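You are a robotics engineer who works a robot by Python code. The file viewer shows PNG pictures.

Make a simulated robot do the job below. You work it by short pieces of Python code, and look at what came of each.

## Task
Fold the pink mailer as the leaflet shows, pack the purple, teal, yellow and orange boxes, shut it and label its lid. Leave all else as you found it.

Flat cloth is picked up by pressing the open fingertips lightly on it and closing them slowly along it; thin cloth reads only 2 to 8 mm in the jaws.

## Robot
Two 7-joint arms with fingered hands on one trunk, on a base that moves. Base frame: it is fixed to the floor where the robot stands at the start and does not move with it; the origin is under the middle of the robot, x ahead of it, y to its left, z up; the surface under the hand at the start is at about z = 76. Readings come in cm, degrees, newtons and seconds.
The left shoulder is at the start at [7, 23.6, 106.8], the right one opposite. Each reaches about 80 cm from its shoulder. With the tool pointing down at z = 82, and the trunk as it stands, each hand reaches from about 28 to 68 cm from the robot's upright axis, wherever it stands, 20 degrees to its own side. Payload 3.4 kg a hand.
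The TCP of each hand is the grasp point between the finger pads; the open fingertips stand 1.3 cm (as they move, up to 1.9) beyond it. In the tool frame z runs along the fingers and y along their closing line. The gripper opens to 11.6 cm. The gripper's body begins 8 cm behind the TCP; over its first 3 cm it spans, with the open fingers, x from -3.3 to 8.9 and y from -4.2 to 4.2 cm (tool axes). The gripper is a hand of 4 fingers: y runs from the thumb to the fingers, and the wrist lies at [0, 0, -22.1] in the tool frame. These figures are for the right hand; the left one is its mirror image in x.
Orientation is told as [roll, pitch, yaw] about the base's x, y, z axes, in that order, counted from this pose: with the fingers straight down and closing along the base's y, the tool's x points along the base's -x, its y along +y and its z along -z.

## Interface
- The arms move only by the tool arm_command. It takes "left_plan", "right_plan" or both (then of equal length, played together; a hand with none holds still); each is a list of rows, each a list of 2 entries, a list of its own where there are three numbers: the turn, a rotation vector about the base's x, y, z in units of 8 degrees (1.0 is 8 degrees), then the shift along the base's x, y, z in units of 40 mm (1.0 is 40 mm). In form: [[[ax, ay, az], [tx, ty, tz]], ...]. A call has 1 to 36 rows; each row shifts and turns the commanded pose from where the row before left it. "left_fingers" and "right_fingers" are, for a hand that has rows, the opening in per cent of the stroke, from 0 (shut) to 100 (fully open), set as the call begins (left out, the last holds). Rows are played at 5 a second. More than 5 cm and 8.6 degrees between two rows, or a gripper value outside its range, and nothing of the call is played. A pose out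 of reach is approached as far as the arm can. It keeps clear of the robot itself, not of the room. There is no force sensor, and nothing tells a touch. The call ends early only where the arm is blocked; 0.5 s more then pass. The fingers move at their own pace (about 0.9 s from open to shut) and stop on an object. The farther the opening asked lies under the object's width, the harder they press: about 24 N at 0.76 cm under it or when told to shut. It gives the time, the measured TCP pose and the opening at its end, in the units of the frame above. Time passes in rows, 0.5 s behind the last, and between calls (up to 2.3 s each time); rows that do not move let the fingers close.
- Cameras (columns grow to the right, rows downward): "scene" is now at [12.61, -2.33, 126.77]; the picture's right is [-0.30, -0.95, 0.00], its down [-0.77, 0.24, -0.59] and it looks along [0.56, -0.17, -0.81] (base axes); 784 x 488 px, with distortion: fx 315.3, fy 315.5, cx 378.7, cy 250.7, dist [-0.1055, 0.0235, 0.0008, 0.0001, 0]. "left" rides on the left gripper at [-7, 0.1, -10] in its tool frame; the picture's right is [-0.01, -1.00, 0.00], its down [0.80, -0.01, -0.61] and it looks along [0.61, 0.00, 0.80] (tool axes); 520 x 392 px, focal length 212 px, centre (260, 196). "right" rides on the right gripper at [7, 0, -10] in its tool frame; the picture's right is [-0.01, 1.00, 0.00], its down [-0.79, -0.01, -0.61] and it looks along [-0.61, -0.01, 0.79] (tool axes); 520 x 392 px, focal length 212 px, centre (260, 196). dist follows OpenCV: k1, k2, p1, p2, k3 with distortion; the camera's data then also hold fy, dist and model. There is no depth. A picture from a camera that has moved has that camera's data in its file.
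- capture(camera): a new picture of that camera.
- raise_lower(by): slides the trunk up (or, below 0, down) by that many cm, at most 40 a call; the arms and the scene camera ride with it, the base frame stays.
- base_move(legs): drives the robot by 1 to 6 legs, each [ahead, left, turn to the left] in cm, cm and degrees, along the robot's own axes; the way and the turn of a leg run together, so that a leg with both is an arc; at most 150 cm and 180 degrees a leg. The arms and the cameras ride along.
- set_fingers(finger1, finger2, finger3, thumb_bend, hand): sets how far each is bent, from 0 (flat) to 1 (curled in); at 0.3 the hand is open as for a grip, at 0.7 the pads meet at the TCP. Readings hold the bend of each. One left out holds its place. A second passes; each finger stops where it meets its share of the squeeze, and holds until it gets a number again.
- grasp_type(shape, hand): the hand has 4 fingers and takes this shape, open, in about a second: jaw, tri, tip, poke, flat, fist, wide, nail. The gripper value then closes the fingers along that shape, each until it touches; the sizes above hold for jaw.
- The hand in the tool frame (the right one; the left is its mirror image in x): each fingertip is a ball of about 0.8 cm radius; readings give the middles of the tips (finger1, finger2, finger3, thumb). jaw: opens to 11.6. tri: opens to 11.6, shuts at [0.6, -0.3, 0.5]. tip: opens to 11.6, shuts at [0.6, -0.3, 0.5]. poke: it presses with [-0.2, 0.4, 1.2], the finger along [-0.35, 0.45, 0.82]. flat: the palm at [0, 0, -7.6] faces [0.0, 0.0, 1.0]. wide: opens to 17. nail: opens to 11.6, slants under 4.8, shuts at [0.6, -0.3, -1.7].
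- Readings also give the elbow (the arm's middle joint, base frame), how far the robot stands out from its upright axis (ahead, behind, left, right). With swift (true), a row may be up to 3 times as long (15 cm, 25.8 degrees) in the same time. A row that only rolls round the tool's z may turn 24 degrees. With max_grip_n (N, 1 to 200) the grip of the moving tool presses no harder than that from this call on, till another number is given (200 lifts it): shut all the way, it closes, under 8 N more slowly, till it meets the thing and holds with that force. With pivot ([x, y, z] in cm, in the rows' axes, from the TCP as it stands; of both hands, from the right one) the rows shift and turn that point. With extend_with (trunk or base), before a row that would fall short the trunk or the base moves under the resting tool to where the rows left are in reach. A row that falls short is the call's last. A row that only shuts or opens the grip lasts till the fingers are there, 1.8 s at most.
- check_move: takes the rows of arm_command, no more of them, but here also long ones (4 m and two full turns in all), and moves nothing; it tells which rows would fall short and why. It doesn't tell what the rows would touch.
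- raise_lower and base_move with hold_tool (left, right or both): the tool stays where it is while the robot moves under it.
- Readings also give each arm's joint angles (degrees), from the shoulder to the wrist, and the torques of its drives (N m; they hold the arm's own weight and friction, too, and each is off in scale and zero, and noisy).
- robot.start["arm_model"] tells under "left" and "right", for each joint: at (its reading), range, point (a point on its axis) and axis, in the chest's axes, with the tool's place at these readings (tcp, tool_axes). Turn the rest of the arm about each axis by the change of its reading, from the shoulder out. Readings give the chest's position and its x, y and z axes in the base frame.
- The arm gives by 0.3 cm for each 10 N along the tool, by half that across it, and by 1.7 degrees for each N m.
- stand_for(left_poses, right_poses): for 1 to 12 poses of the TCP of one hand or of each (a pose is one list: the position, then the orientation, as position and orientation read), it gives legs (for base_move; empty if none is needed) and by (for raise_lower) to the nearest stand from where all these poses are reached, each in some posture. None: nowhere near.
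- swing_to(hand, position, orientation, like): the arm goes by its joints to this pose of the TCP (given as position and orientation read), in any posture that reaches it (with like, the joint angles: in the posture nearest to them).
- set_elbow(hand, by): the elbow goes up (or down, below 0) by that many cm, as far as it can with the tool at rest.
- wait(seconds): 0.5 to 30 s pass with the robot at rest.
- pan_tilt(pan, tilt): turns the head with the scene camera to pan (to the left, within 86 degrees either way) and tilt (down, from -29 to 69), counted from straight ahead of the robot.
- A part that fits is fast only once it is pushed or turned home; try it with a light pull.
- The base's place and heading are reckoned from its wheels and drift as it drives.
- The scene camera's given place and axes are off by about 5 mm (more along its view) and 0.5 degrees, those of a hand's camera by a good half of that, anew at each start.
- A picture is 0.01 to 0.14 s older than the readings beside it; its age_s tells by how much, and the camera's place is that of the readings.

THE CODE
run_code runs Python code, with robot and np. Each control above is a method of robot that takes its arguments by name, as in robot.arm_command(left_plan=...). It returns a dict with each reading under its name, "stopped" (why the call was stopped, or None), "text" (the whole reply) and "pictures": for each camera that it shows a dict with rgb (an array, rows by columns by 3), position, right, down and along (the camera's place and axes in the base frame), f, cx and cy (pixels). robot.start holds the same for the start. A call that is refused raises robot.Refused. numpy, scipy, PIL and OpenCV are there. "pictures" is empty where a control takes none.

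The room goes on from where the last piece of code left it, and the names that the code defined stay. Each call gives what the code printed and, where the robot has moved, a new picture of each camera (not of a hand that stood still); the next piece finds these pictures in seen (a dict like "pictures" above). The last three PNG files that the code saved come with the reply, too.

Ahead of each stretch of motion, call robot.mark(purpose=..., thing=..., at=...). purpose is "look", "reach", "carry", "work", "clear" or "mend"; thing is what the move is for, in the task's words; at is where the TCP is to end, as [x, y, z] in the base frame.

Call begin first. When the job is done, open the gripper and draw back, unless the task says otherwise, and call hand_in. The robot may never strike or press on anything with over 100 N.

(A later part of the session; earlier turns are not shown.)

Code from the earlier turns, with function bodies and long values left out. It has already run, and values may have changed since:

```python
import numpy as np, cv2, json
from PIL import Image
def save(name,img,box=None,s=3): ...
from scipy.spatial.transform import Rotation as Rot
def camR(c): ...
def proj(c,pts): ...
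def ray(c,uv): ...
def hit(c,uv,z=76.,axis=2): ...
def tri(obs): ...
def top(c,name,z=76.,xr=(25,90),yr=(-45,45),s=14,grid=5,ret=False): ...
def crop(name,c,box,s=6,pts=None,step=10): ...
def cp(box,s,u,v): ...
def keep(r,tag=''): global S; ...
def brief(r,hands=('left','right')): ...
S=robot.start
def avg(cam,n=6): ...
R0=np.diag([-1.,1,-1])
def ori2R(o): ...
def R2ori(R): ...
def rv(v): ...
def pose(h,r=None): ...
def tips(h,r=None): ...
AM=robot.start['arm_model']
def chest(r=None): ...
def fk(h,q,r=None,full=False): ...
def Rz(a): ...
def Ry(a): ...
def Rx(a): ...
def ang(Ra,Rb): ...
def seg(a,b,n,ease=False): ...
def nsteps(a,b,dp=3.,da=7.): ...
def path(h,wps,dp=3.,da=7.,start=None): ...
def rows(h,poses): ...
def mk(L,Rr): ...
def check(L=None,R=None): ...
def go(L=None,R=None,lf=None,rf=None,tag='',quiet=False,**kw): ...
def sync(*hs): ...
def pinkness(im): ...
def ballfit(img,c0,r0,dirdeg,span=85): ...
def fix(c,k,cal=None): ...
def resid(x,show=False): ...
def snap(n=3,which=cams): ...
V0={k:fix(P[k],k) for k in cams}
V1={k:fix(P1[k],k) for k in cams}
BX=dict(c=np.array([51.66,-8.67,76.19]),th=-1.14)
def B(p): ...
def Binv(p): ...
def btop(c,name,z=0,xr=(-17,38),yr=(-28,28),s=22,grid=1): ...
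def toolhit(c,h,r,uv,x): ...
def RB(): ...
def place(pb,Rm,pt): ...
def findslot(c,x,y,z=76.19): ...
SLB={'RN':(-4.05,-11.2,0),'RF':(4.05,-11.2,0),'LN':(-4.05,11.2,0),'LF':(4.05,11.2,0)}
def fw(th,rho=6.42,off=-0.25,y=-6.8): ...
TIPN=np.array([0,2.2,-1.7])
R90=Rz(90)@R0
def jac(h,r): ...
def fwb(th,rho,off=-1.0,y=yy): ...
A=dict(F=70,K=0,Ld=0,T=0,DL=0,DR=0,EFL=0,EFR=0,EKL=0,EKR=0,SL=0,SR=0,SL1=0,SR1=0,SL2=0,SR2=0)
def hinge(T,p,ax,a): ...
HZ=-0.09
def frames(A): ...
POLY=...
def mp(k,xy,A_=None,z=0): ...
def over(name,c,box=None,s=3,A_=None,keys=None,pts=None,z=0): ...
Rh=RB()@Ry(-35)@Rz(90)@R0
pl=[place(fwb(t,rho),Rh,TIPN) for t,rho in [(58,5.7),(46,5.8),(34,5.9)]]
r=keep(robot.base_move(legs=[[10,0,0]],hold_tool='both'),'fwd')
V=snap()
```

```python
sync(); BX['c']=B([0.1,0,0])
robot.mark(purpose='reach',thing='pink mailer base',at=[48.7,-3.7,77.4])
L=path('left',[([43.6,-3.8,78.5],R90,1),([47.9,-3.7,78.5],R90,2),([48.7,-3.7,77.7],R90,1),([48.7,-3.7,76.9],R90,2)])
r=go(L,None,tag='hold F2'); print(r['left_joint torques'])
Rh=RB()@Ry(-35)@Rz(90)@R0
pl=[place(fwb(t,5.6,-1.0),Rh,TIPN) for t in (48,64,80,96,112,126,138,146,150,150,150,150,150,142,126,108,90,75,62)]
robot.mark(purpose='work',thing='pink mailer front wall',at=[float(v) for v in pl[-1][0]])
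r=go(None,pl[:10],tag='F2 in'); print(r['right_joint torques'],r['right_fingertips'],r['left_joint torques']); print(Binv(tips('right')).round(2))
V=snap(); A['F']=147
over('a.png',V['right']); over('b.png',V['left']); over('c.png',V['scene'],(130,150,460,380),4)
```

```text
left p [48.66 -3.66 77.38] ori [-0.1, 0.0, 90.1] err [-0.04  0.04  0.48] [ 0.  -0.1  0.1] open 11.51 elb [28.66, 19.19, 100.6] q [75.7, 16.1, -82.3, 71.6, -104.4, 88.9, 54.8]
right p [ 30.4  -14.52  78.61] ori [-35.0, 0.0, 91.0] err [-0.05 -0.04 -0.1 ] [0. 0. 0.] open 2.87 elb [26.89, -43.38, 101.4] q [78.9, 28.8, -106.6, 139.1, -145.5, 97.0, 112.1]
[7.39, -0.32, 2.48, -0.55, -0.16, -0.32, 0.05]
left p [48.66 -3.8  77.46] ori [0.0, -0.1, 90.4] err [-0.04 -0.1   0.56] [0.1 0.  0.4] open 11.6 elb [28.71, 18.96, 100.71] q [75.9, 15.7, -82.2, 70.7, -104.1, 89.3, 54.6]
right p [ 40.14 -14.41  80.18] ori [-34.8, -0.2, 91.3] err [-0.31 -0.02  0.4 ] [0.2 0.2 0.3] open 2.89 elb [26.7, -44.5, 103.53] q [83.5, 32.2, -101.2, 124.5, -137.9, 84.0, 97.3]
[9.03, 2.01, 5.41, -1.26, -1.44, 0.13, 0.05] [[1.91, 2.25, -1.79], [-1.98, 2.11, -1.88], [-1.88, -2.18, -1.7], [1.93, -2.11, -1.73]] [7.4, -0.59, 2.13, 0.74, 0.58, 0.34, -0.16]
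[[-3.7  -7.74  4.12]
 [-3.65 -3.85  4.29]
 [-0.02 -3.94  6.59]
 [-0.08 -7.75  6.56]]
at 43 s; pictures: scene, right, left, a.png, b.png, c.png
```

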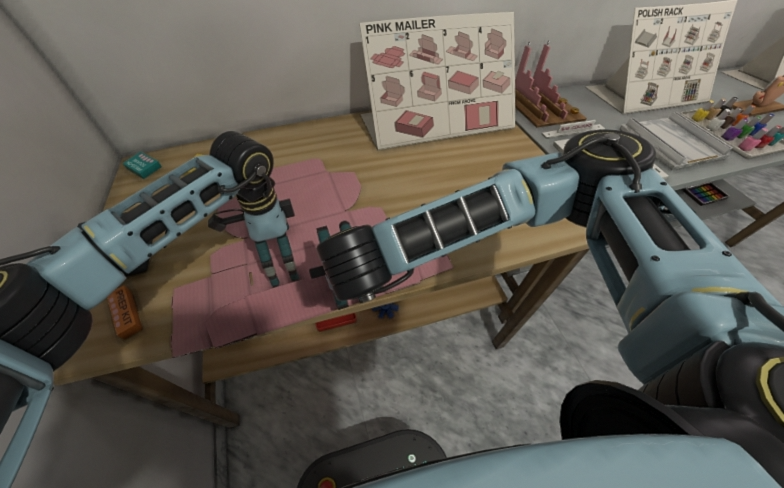

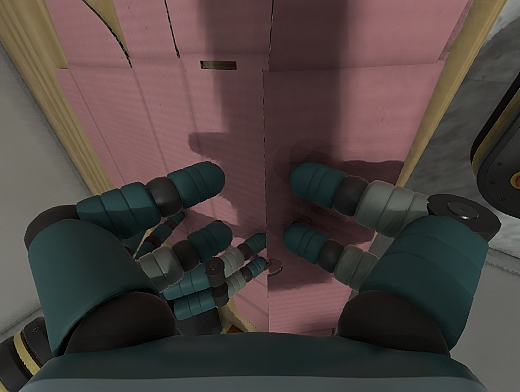

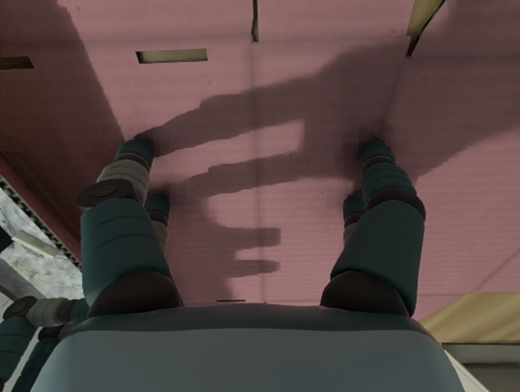

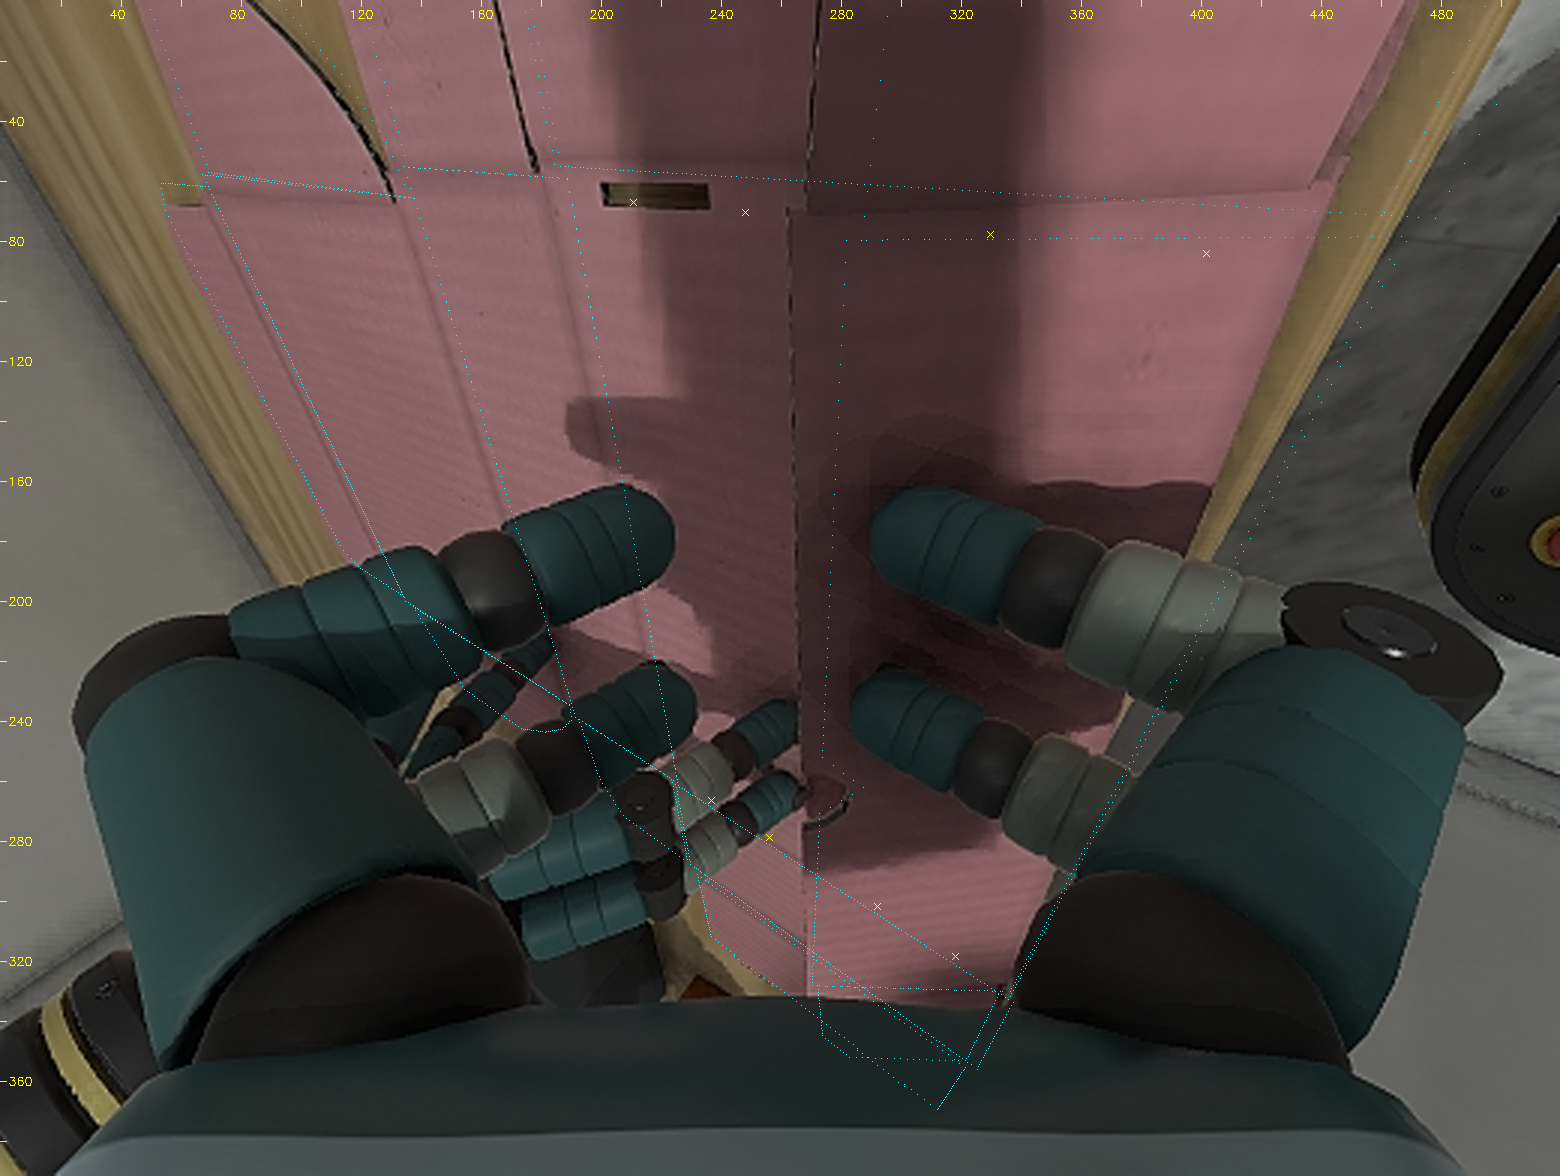

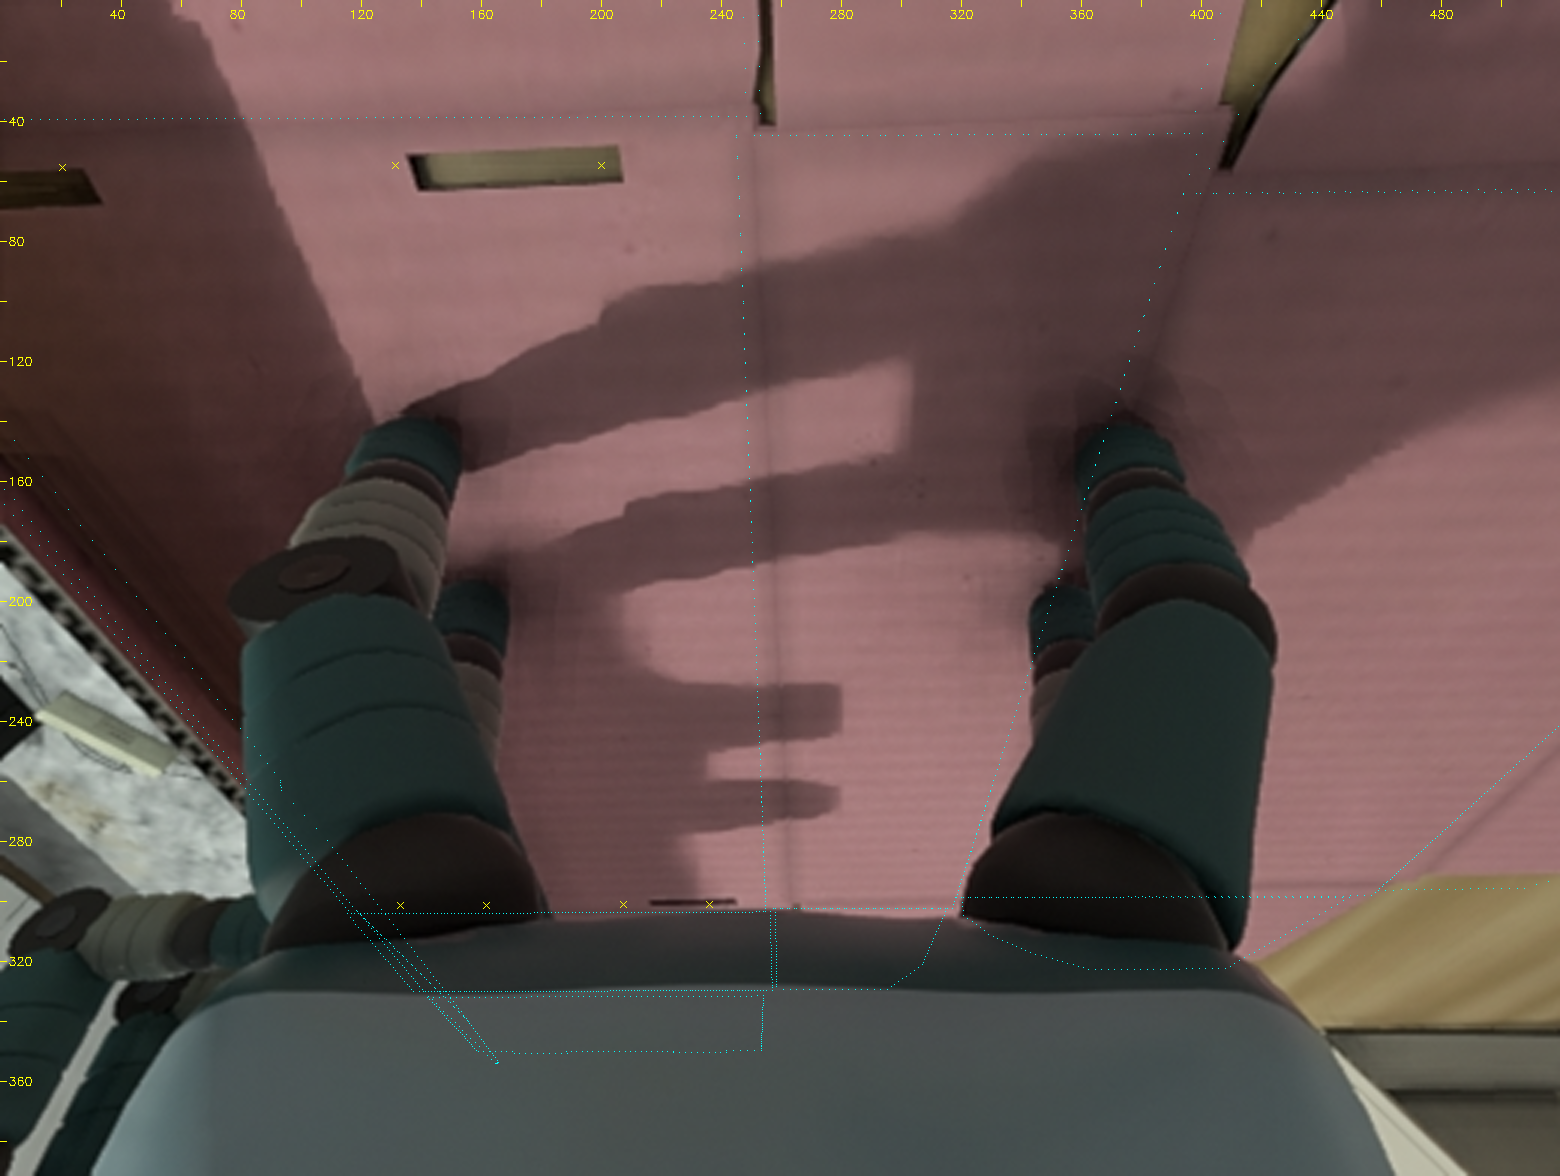

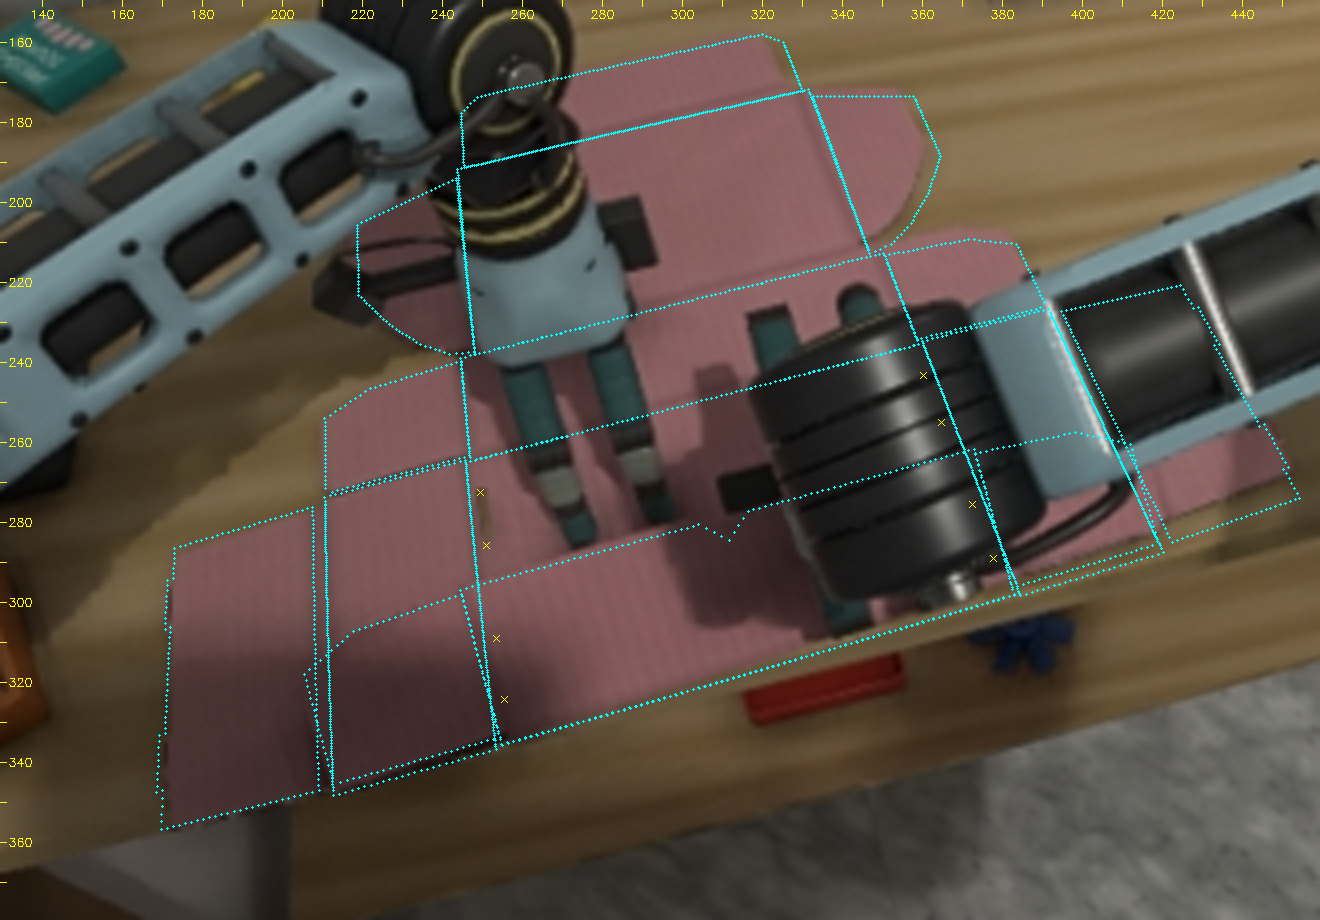

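```python
BX['c']=B([0.4,-0.02,0]); BX['th']+=1.0
Rh=RB()@Ry(-35)@Rz(90)@R0
pl=[place(fwb(t,5.6,-1.0),Rh,TIPN) for t in (138,122,106,90,76,62)]
robot.mark(purpose='work',thing='pink mailer front wall',at=[float(v) for v in pl[-1][0]])
r=go(None,pl,tag='F2 out'); print(r['right_joint torques'],r['right_fingertips'],r['left_joint torques']); print(Binv(tips('right')).round(2))
V=snap(); A['F']=85
over('a.png',V['right']); over('b.png',V['left']); over('c.png',V['scene'],(130,150,460,380),4)
```

```text
left p [48.71 -3.81 77.43] ori [-0.1, -0.1, 90.3] err [ 0.01 -0.11  0.53] [ 0.1 -0.1  0.3] open 11.6 elb [28.65, 19.45, 100.82] q [75.9, 16.0, -82.2, 71.5, -104.2, 89.2, 54.9]
right p [ 33.18 -14.64  80.53] ori [-35.3, -0.1, 91.8] err [ 0.08  0.05 -0.05] [ 0.1 -0.3 -0.3] open 2.89 elb [26.65, -44.66, 102.67] q [81.8, 31.9, -102.6, 137.8, -141.3, 94.0, 106.4]
[7.22, 0.08, 5.47, 2.83, -0.39, 0.3, -0.09] [[1.96, 2.32, -1.65], [-1.86, 2.36, -1.68], [-1.88, -2.18, -1.7], [1.93, -2.11, -1.73]] [7.14, -0.22, 1.62, 0.11, 0.34, 0.14, -0.1]
[[-11.16  -7.7    4.29]
 [-11.19  -3.88   4.3 ]
 [ -7.5   -3.88   6.94]
 [ -7.59  -7.69   6.92]]
at 45 s; pictures: scene, right, a.png, b.png, c.png
```

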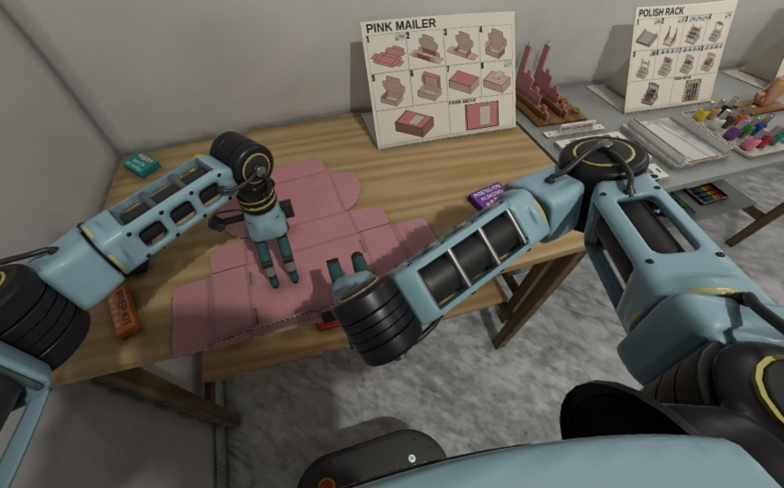

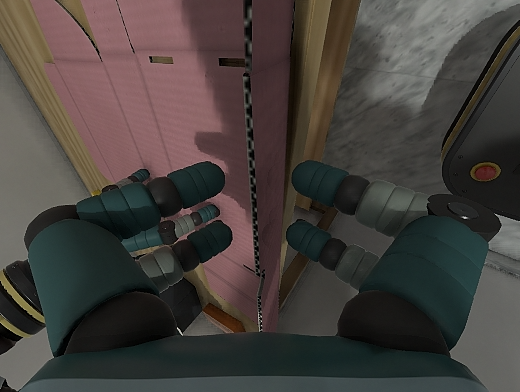

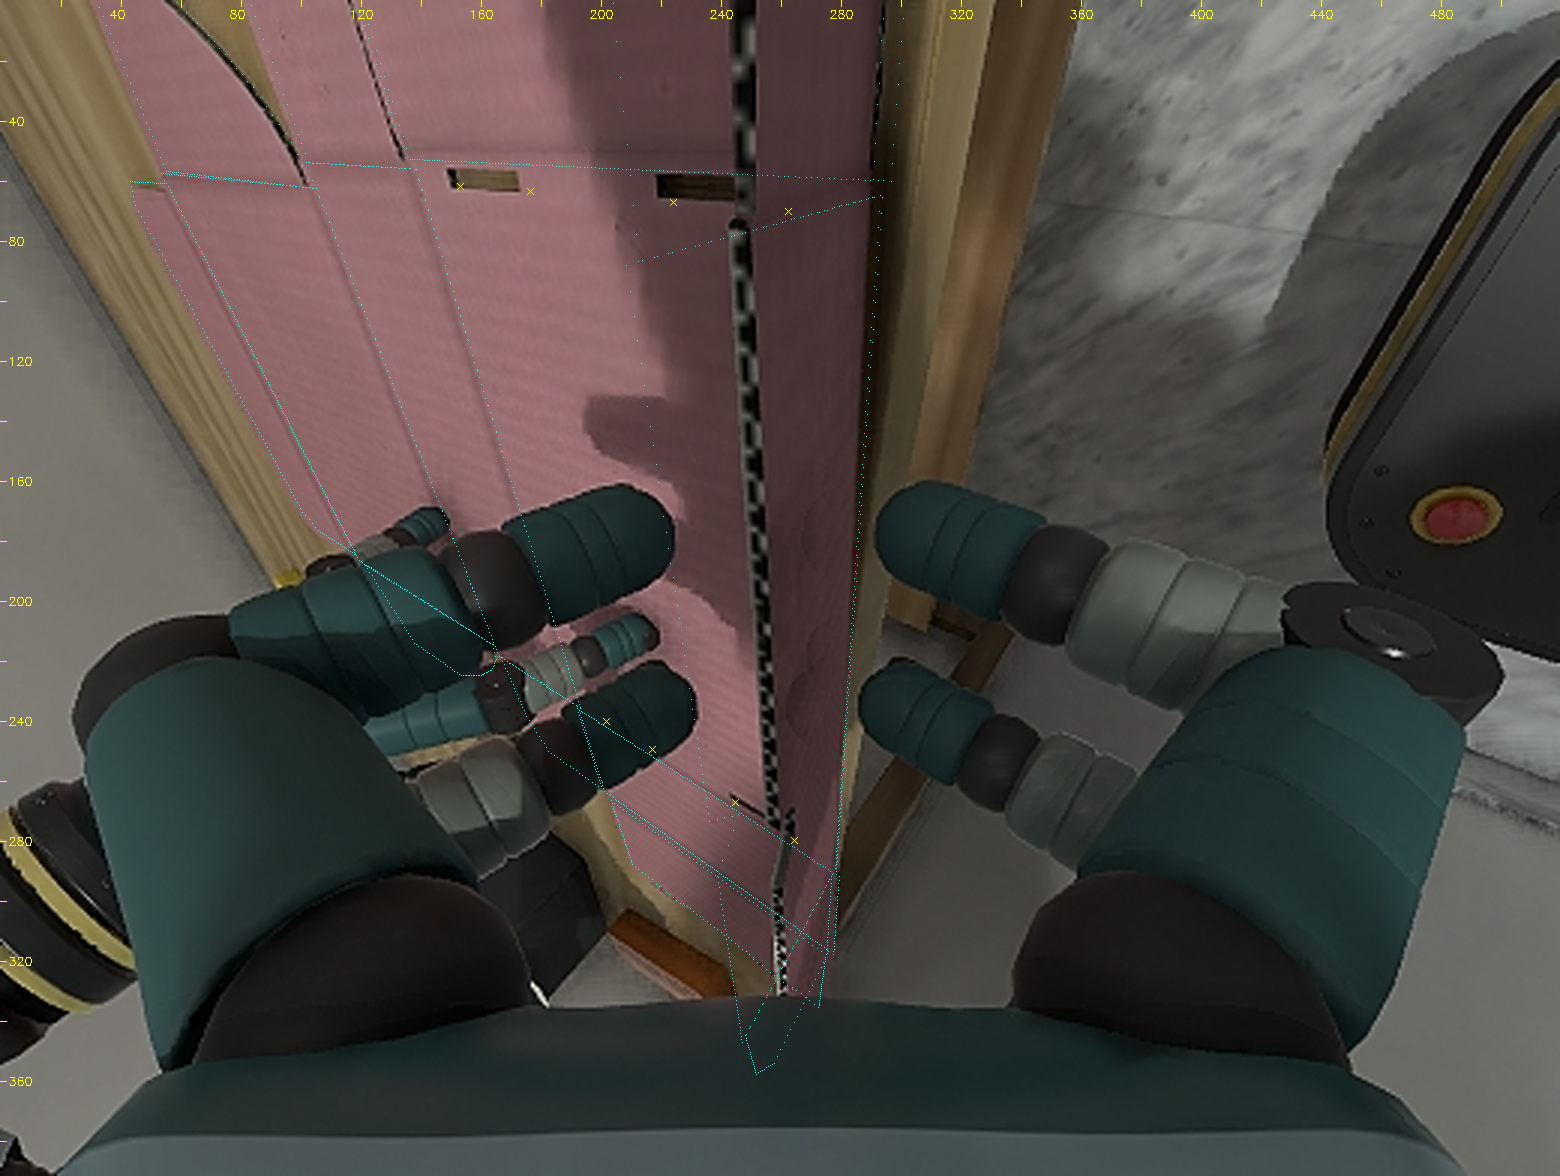

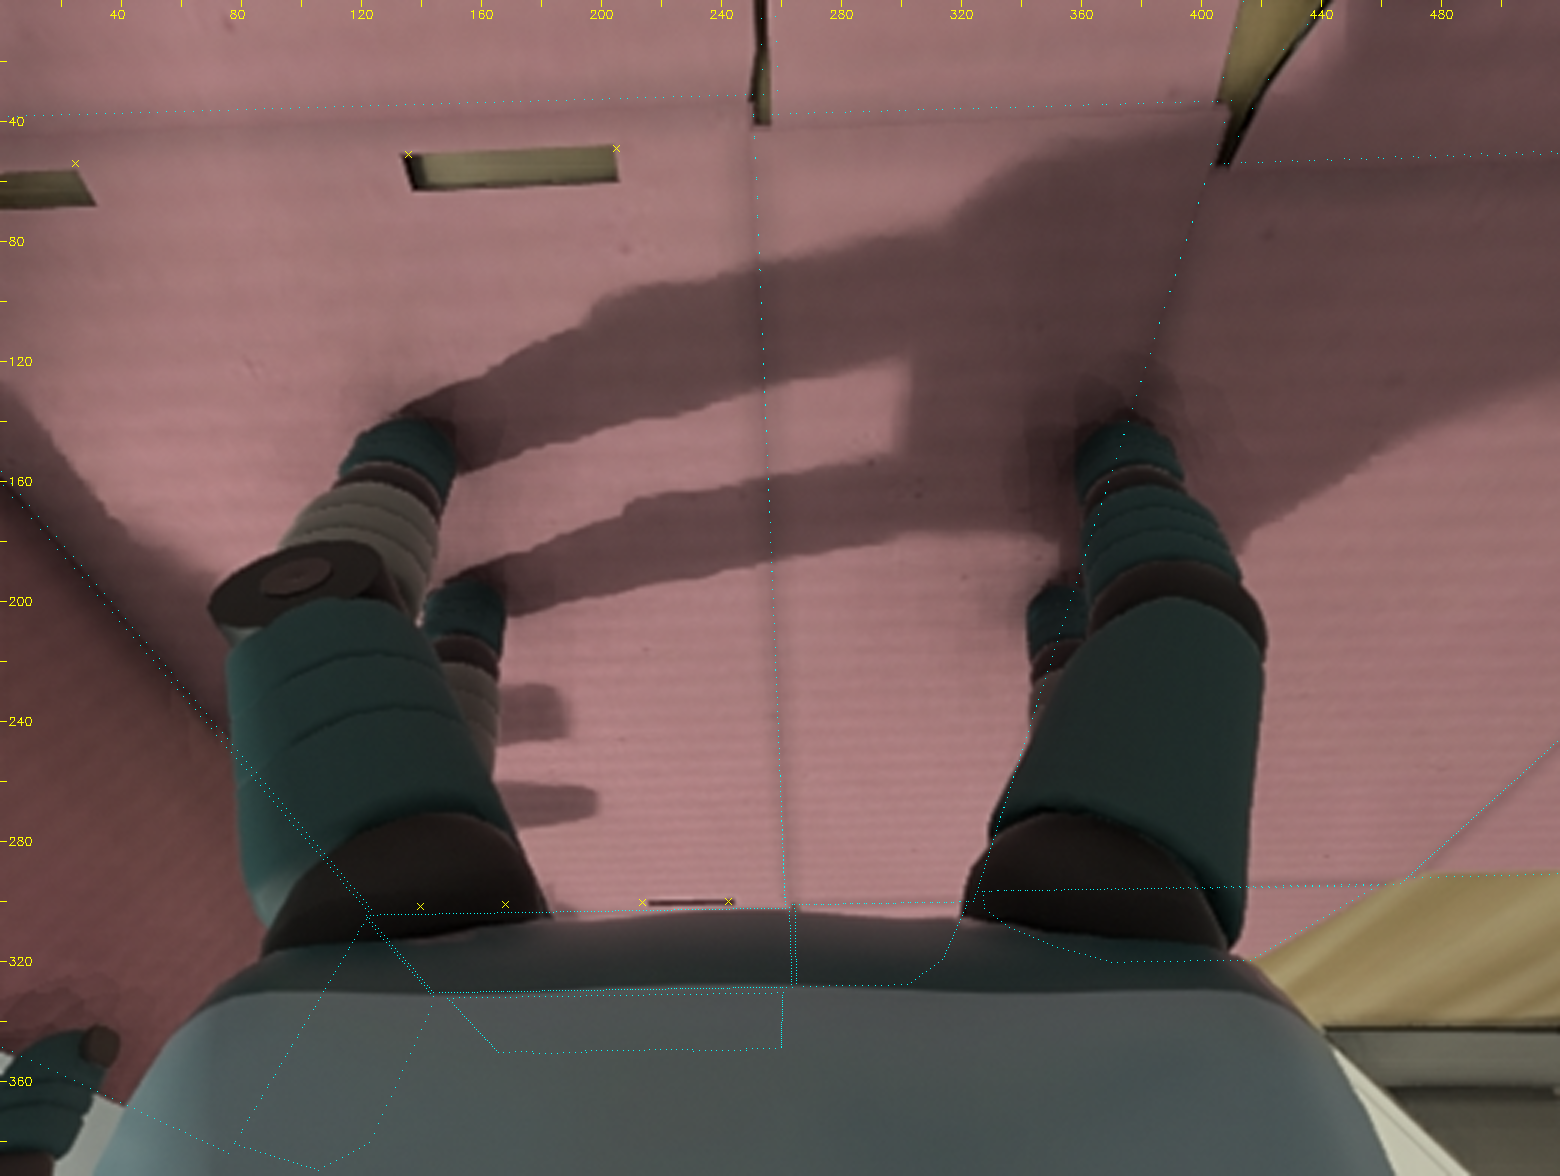

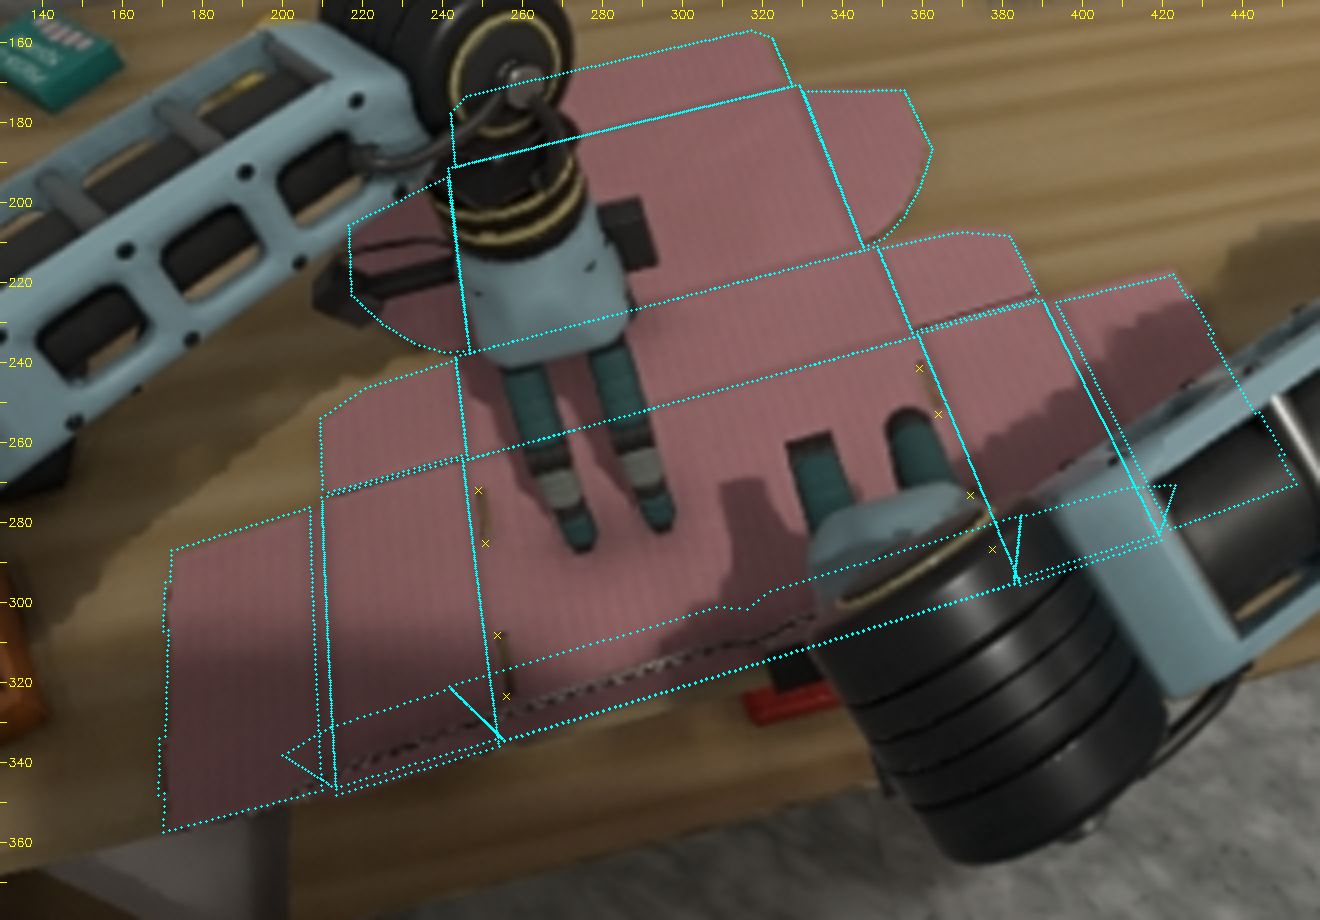

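```python
A['F']=72.5
def fingerpts(tip,side):  # tip (|y|,z) -> root, pip
    root=np.array([2.9,-8.5]); t=np.array(tip,float); d=t-root; D=min(np.linalg.norm(d),9.64)
    a=np.arctan2(d[0],d[1])+np.arccos(np.clip((4.6**2+D*D-5.05**2)/(2*4.6*D),-1,1))
    return root,root+4.6*np.array([np.sin(a),np.cos(a)]),t
def tipof(op,shape='jaw'):
    return (0.8+5.8*op/100,0.5) if shape=='jaw' or op>45 else (0.78+5.75*op/100,-1.7)
def handsph(h,op=100,shape='jaw',tips4=None):
    m=1 if h=='right' else -1; P_=[];Rr=[];N=[]
    for i,(x,sd) in enumerate([(1.9,1),(-1.9,1),(-1.9,-1),(1.9,-1)]):
        t=tipof(op,shape) if tips4 is None else (tips4[i][1]*sd,tips4[i][2])
        ro,pi,t=fingerpts(t,sd); nm=['f1','f2','f3','th'][i]
        for u in np.linspace(0,1,5): q=ro+(pi-ro)*u; P_.append([m*x,sd*q[0],q[1]]);Rr.append(1.3-0.15*u);N.append(nm+'prox')
        for u in np.linspace(0.15,0.85,6): q=pi+(t-pi)*u; P_.append([m*x,sd*q[0],q[1]]);Rr.append(1.0-0.25*u);N.append(nm+'mid')
        P_.append([m*x,sd*t[0],t[1]]);Rr.append(0.8);N.append(nm+'tip')
    for x in (-2,0,2):
        for y in (-2.9,-1,1,2.9):
            for z in (-8.9,-11): P_.append([x,y,z]);Rr.append(1.3);N.append('palm')
    for z in (-13,-15,-17,-19): P_.append([0,0,z]);Rr.append(3.7);N.append('neck')
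    P_.append([0,0,-22.1]);Rr.append(5.2);N.append('wrist')
    for x,z,r_ in ((7.3,-10.3,1.7),(7.3,-11.5,1.7),(5,-12.5,1.2)): P_.append([m*x,0,z]);Rr.append(r_);N.append('cam')
    for z in (-10,-11.5,-13): P_.append([-m*4.5,0,z]);Rr.append(1.0);N.append('block')
    return np.array(P_),np.array(Rr),np.array(N)
from matplotlib.path import Path as MPath
def pdist(q,poly):
    poly=np.array(poly,float); ins=MPath(poly).contains_points(q[:,:2]); d=np.full(len(q),1e9)
    for a,b in zip(poly,np.roll(poly,-1,0)):
        t=np.clip((q[:,:2]-a)@(b-a)/((b-a)@(b-a)),0,1); d=np.minimum(d,np.linalg.norm(q[:,:2]-a-t[:,None]*(b-a),axis=1))
    d[ins]=0; return np.hypot(d,np.maximum(abs(q[:,2]+0.095)-0.095,0))
def clear(h,ps,op=100,shape='jaw',A_=None,T0=None,thr=0.5,skip=(),tips4=None):
    P_,Rr,N=handsph(h,op,shape,tips4); w=ps[0]+P_@ps[1].T; q=Binv(w); out=[]
    for k,T in frames(A_ or A).items():
        if k in skip: continue
        if T0 is not None: T=T0@T
        ql=(np.c_[q,np.ones(len(q))]@np.linalg.inv(T).T)[:,:3]; d=pdist(ql,POLY[k])-Rr
        for nm in dict.fromkeys(N[d<thr]):
            i=np.where(N==nm)[0]; j=i[np.argmin(d[i])]; out.append('%s/%s%s%.1f'%(k,nm,'^' if ql[j,2]>-0.095 else '_',d[j]))
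    dz=np.where(w[:,0]+Rr*0.5>EDGE,w[:,2]-Rr-(BX['c'][2]-0.19),9)
    if dz.min()<thr: out.append('table/%s %.1f'%(N[np.argmin(dz)],dz.min()))
    return ' '.join(out)
def hh(pl,pr,ol=100,orr=100,sl='jaw',sr='jaw'):
    a,ra,na=handsph('left',ol,sl); b,rb,nb=handsph('right',orr,sr)
    d=np.linalg.norm((pl[0]+a@pl[1].T)[:,None]-(pr[0]+b@pr[1].T)[None],axis=2)-ra[:,None]-rb[None]
    i,j=np.unravel_index(d.argmin(),d.shape); return '%s-%s %.1f'%(na[i],nb[j],d.min())
def ikpath(h,poses,q0=None):
    q=np.array(q0 if q0 is not None else S[h+'_joint angles'],float); out=[]
    lo,hi=np.array(AM[h]['range']).T
    for p,Rm in poses:
        for it in range(30):
            p1,R1,pts,axs=fk(h,q,None,True); e=np.r_[(p-p1)/20,Rot.from_matrix(Rm@R1.T).as_rotvec()]
            if np.linalg.norm(e)<1e-3: break
            J=np.array([np.r_[np.cross(a,p1-o)/20,a] for o,a in zip(pts,axs)]).T
            q=q+np.degrees(J.T@np.linalg.solve(J@J.T+1e-3*np.eye(6),e*min(1,0.2/np.linalg.norm(e))))
        out.append((q.copy(),pts[3],pts[5],np.linalg.norm(e)))
    return out
EDGE=33.85
print(BX)
# table edge from the right camera
print(hit(V['right'],[(930/3,0),(880/3,500/3),(850/3,850/3)],76.05).round(2),hit(V['right'],[(990/3,0),(912/3,470/3)],73.0).round(2))
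top(V['scene'],'a.png',76.05,xr=(25,95),yr=(-62,42),s=13)
crop('b.png',V1['right'],(100,60,210,150),10); crop('c.png',V0['right'],(30,60,150,150),10)
```

```text
Traceback (most recent call last):
  File "code36", line 25, in <module>
    from matplotlib.path import Path as MPath
ModuleNotFoundError: No module named 'matplotlib'
at 45 s; pictures: none, as the robot has not moved
```

```python
def pdist(q,poly):
    poly=np.array(poly,float); ins=np.zeros(len(q),bool); d=np.full(len(q),1e9)
    for a,b in zip(poly,np.roll(poly,-1,0)):
        t=np.clip((q[:,:2]-a)@(b-a)/((b-a)@(b-a)),0,1); d=np.minimum(d,np.linalg.norm(q[:,:2]-a-t[:,None]*(b-a),axis=1))
        if a[1]!=b[1]: ins^=((a[1]>q[:,1])!=(b[1]>q[:,1]))&(q[:,0]<(b[0]-a[0])*(q[:,1]-a[1])/(b[1]-a[1])+a[0])
    d[ins]=0; return np.hypot(d,np.maximum(abs(q[:,2]+0.095)-0.095,0))
def clear(h,ps,op=100,shape='jaw',A_=None,T0=None,thr=0.5,skip=(),tips4=None):
    P_,Rr,N=handsph(h,op,shape,tips4); w=ps[0]+P_@ps[1].T; q=Binv(w); out=[]
    for k,T in frames(A_ or A).items():
        if k in skip: continue
        if T0 is not None: T=T0@T
        ql=(np.c_[q,np.ones(len(q))]@np.linalg.inv(T).T)[:,:3]; d=pdist(ql,POLY[k])-Rr
        for nm in dict.fromkeys(N[d<thr]):
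            i=np.where(N==nm)[0]; j=i[np.argmin(d[i])]; out.append('%s/%s%s%.1f'%(k,nm,'^' if ql[j,2]>-0.095 else '_',d[j]))
    zt=BX['c'][2]-0.19; dz=np.hypot(np.maximum(EDGE-w[:,0],0),np.maximum(w[:,2]-zt,0))-Rr
    if dz.min()<thr: out.append('table/%s %.1f'%(N[np.argmin(dz)],dz.min()))
    return ' '.join(out)
def hh(pl,pr,ol=100,orr=100,sl='jaw',sr='jaw'):
    a,ra,na=handsph('left',ol,sl); b,rb,nb=handsph('right',orr,sr)
    d=np.linalg.norm((pl[0]+a@pl[1].T)[:,None]-(pr[0]+b@pr[1].T)[None],axis=2)-ra[:,None]-rb[None]
    i,j=np.unravel_index(d.argmin(),d.shape); return '%s-%s %.1f'%(na[i],nb[j],d.min())
def ikpath(h,poses,q0=None):
    q=np.array(q0 if q0 is not None else S[h+'_joint angles'],float); out=[]
    for p,Rm in poses:
        for it in range(30):
            p1,R1,pts,axs=fk(h,q,None,True); e=np.r_[(p-p1)/20,Rot.from_matrix(Rm@R1.T).as_rotvec()]
            if np.linalg.norm(e)<1e-3: break
            J=np.array([np.r_[np.cross(a,p1-o)/20,a] for o,a in zip(pts,axs)]).T
            q=q+np.degrees(J.T@np.linalg.solve(J@J.T+1e-3*np.eye(6),e*min(1,0.2/np.linalg.norm(e))))
        out.append((q.copy(),pts[3],pts[5],np.linalg.norm(e)))
    return out
EDGE=33.85
print(BX)
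print(hit(V['right'],[(930/3,0),(880/3,500/3),(850/3,850/3)],76.05).round(2),hit(V['right'],[(990/3,0),(912/3,470/3)],73.0).round(2))
top(V['scene'],'a.png',76.05,xr=(25,95),yr=(-62,42),s=13)
crop('b.png',V1['right'],(100,60,210,150),10); crop('c.png',V0['right'],(30,60,150,150),10)
```

```text
{'c': array([41.26919121, -8.59397711, 76.24      ]), 'th': 2.05}
[[ 33.61 -22.98  76.05]
 [ 33.39 -14.23  76.05]
 [ 32.78   0.97  76.05]] [[ 33.87 -23.19  73.  ]
 [ 33.94 -13.54  73.  ]]
at 45 s; pictures: a.png, b.png, c.png
```

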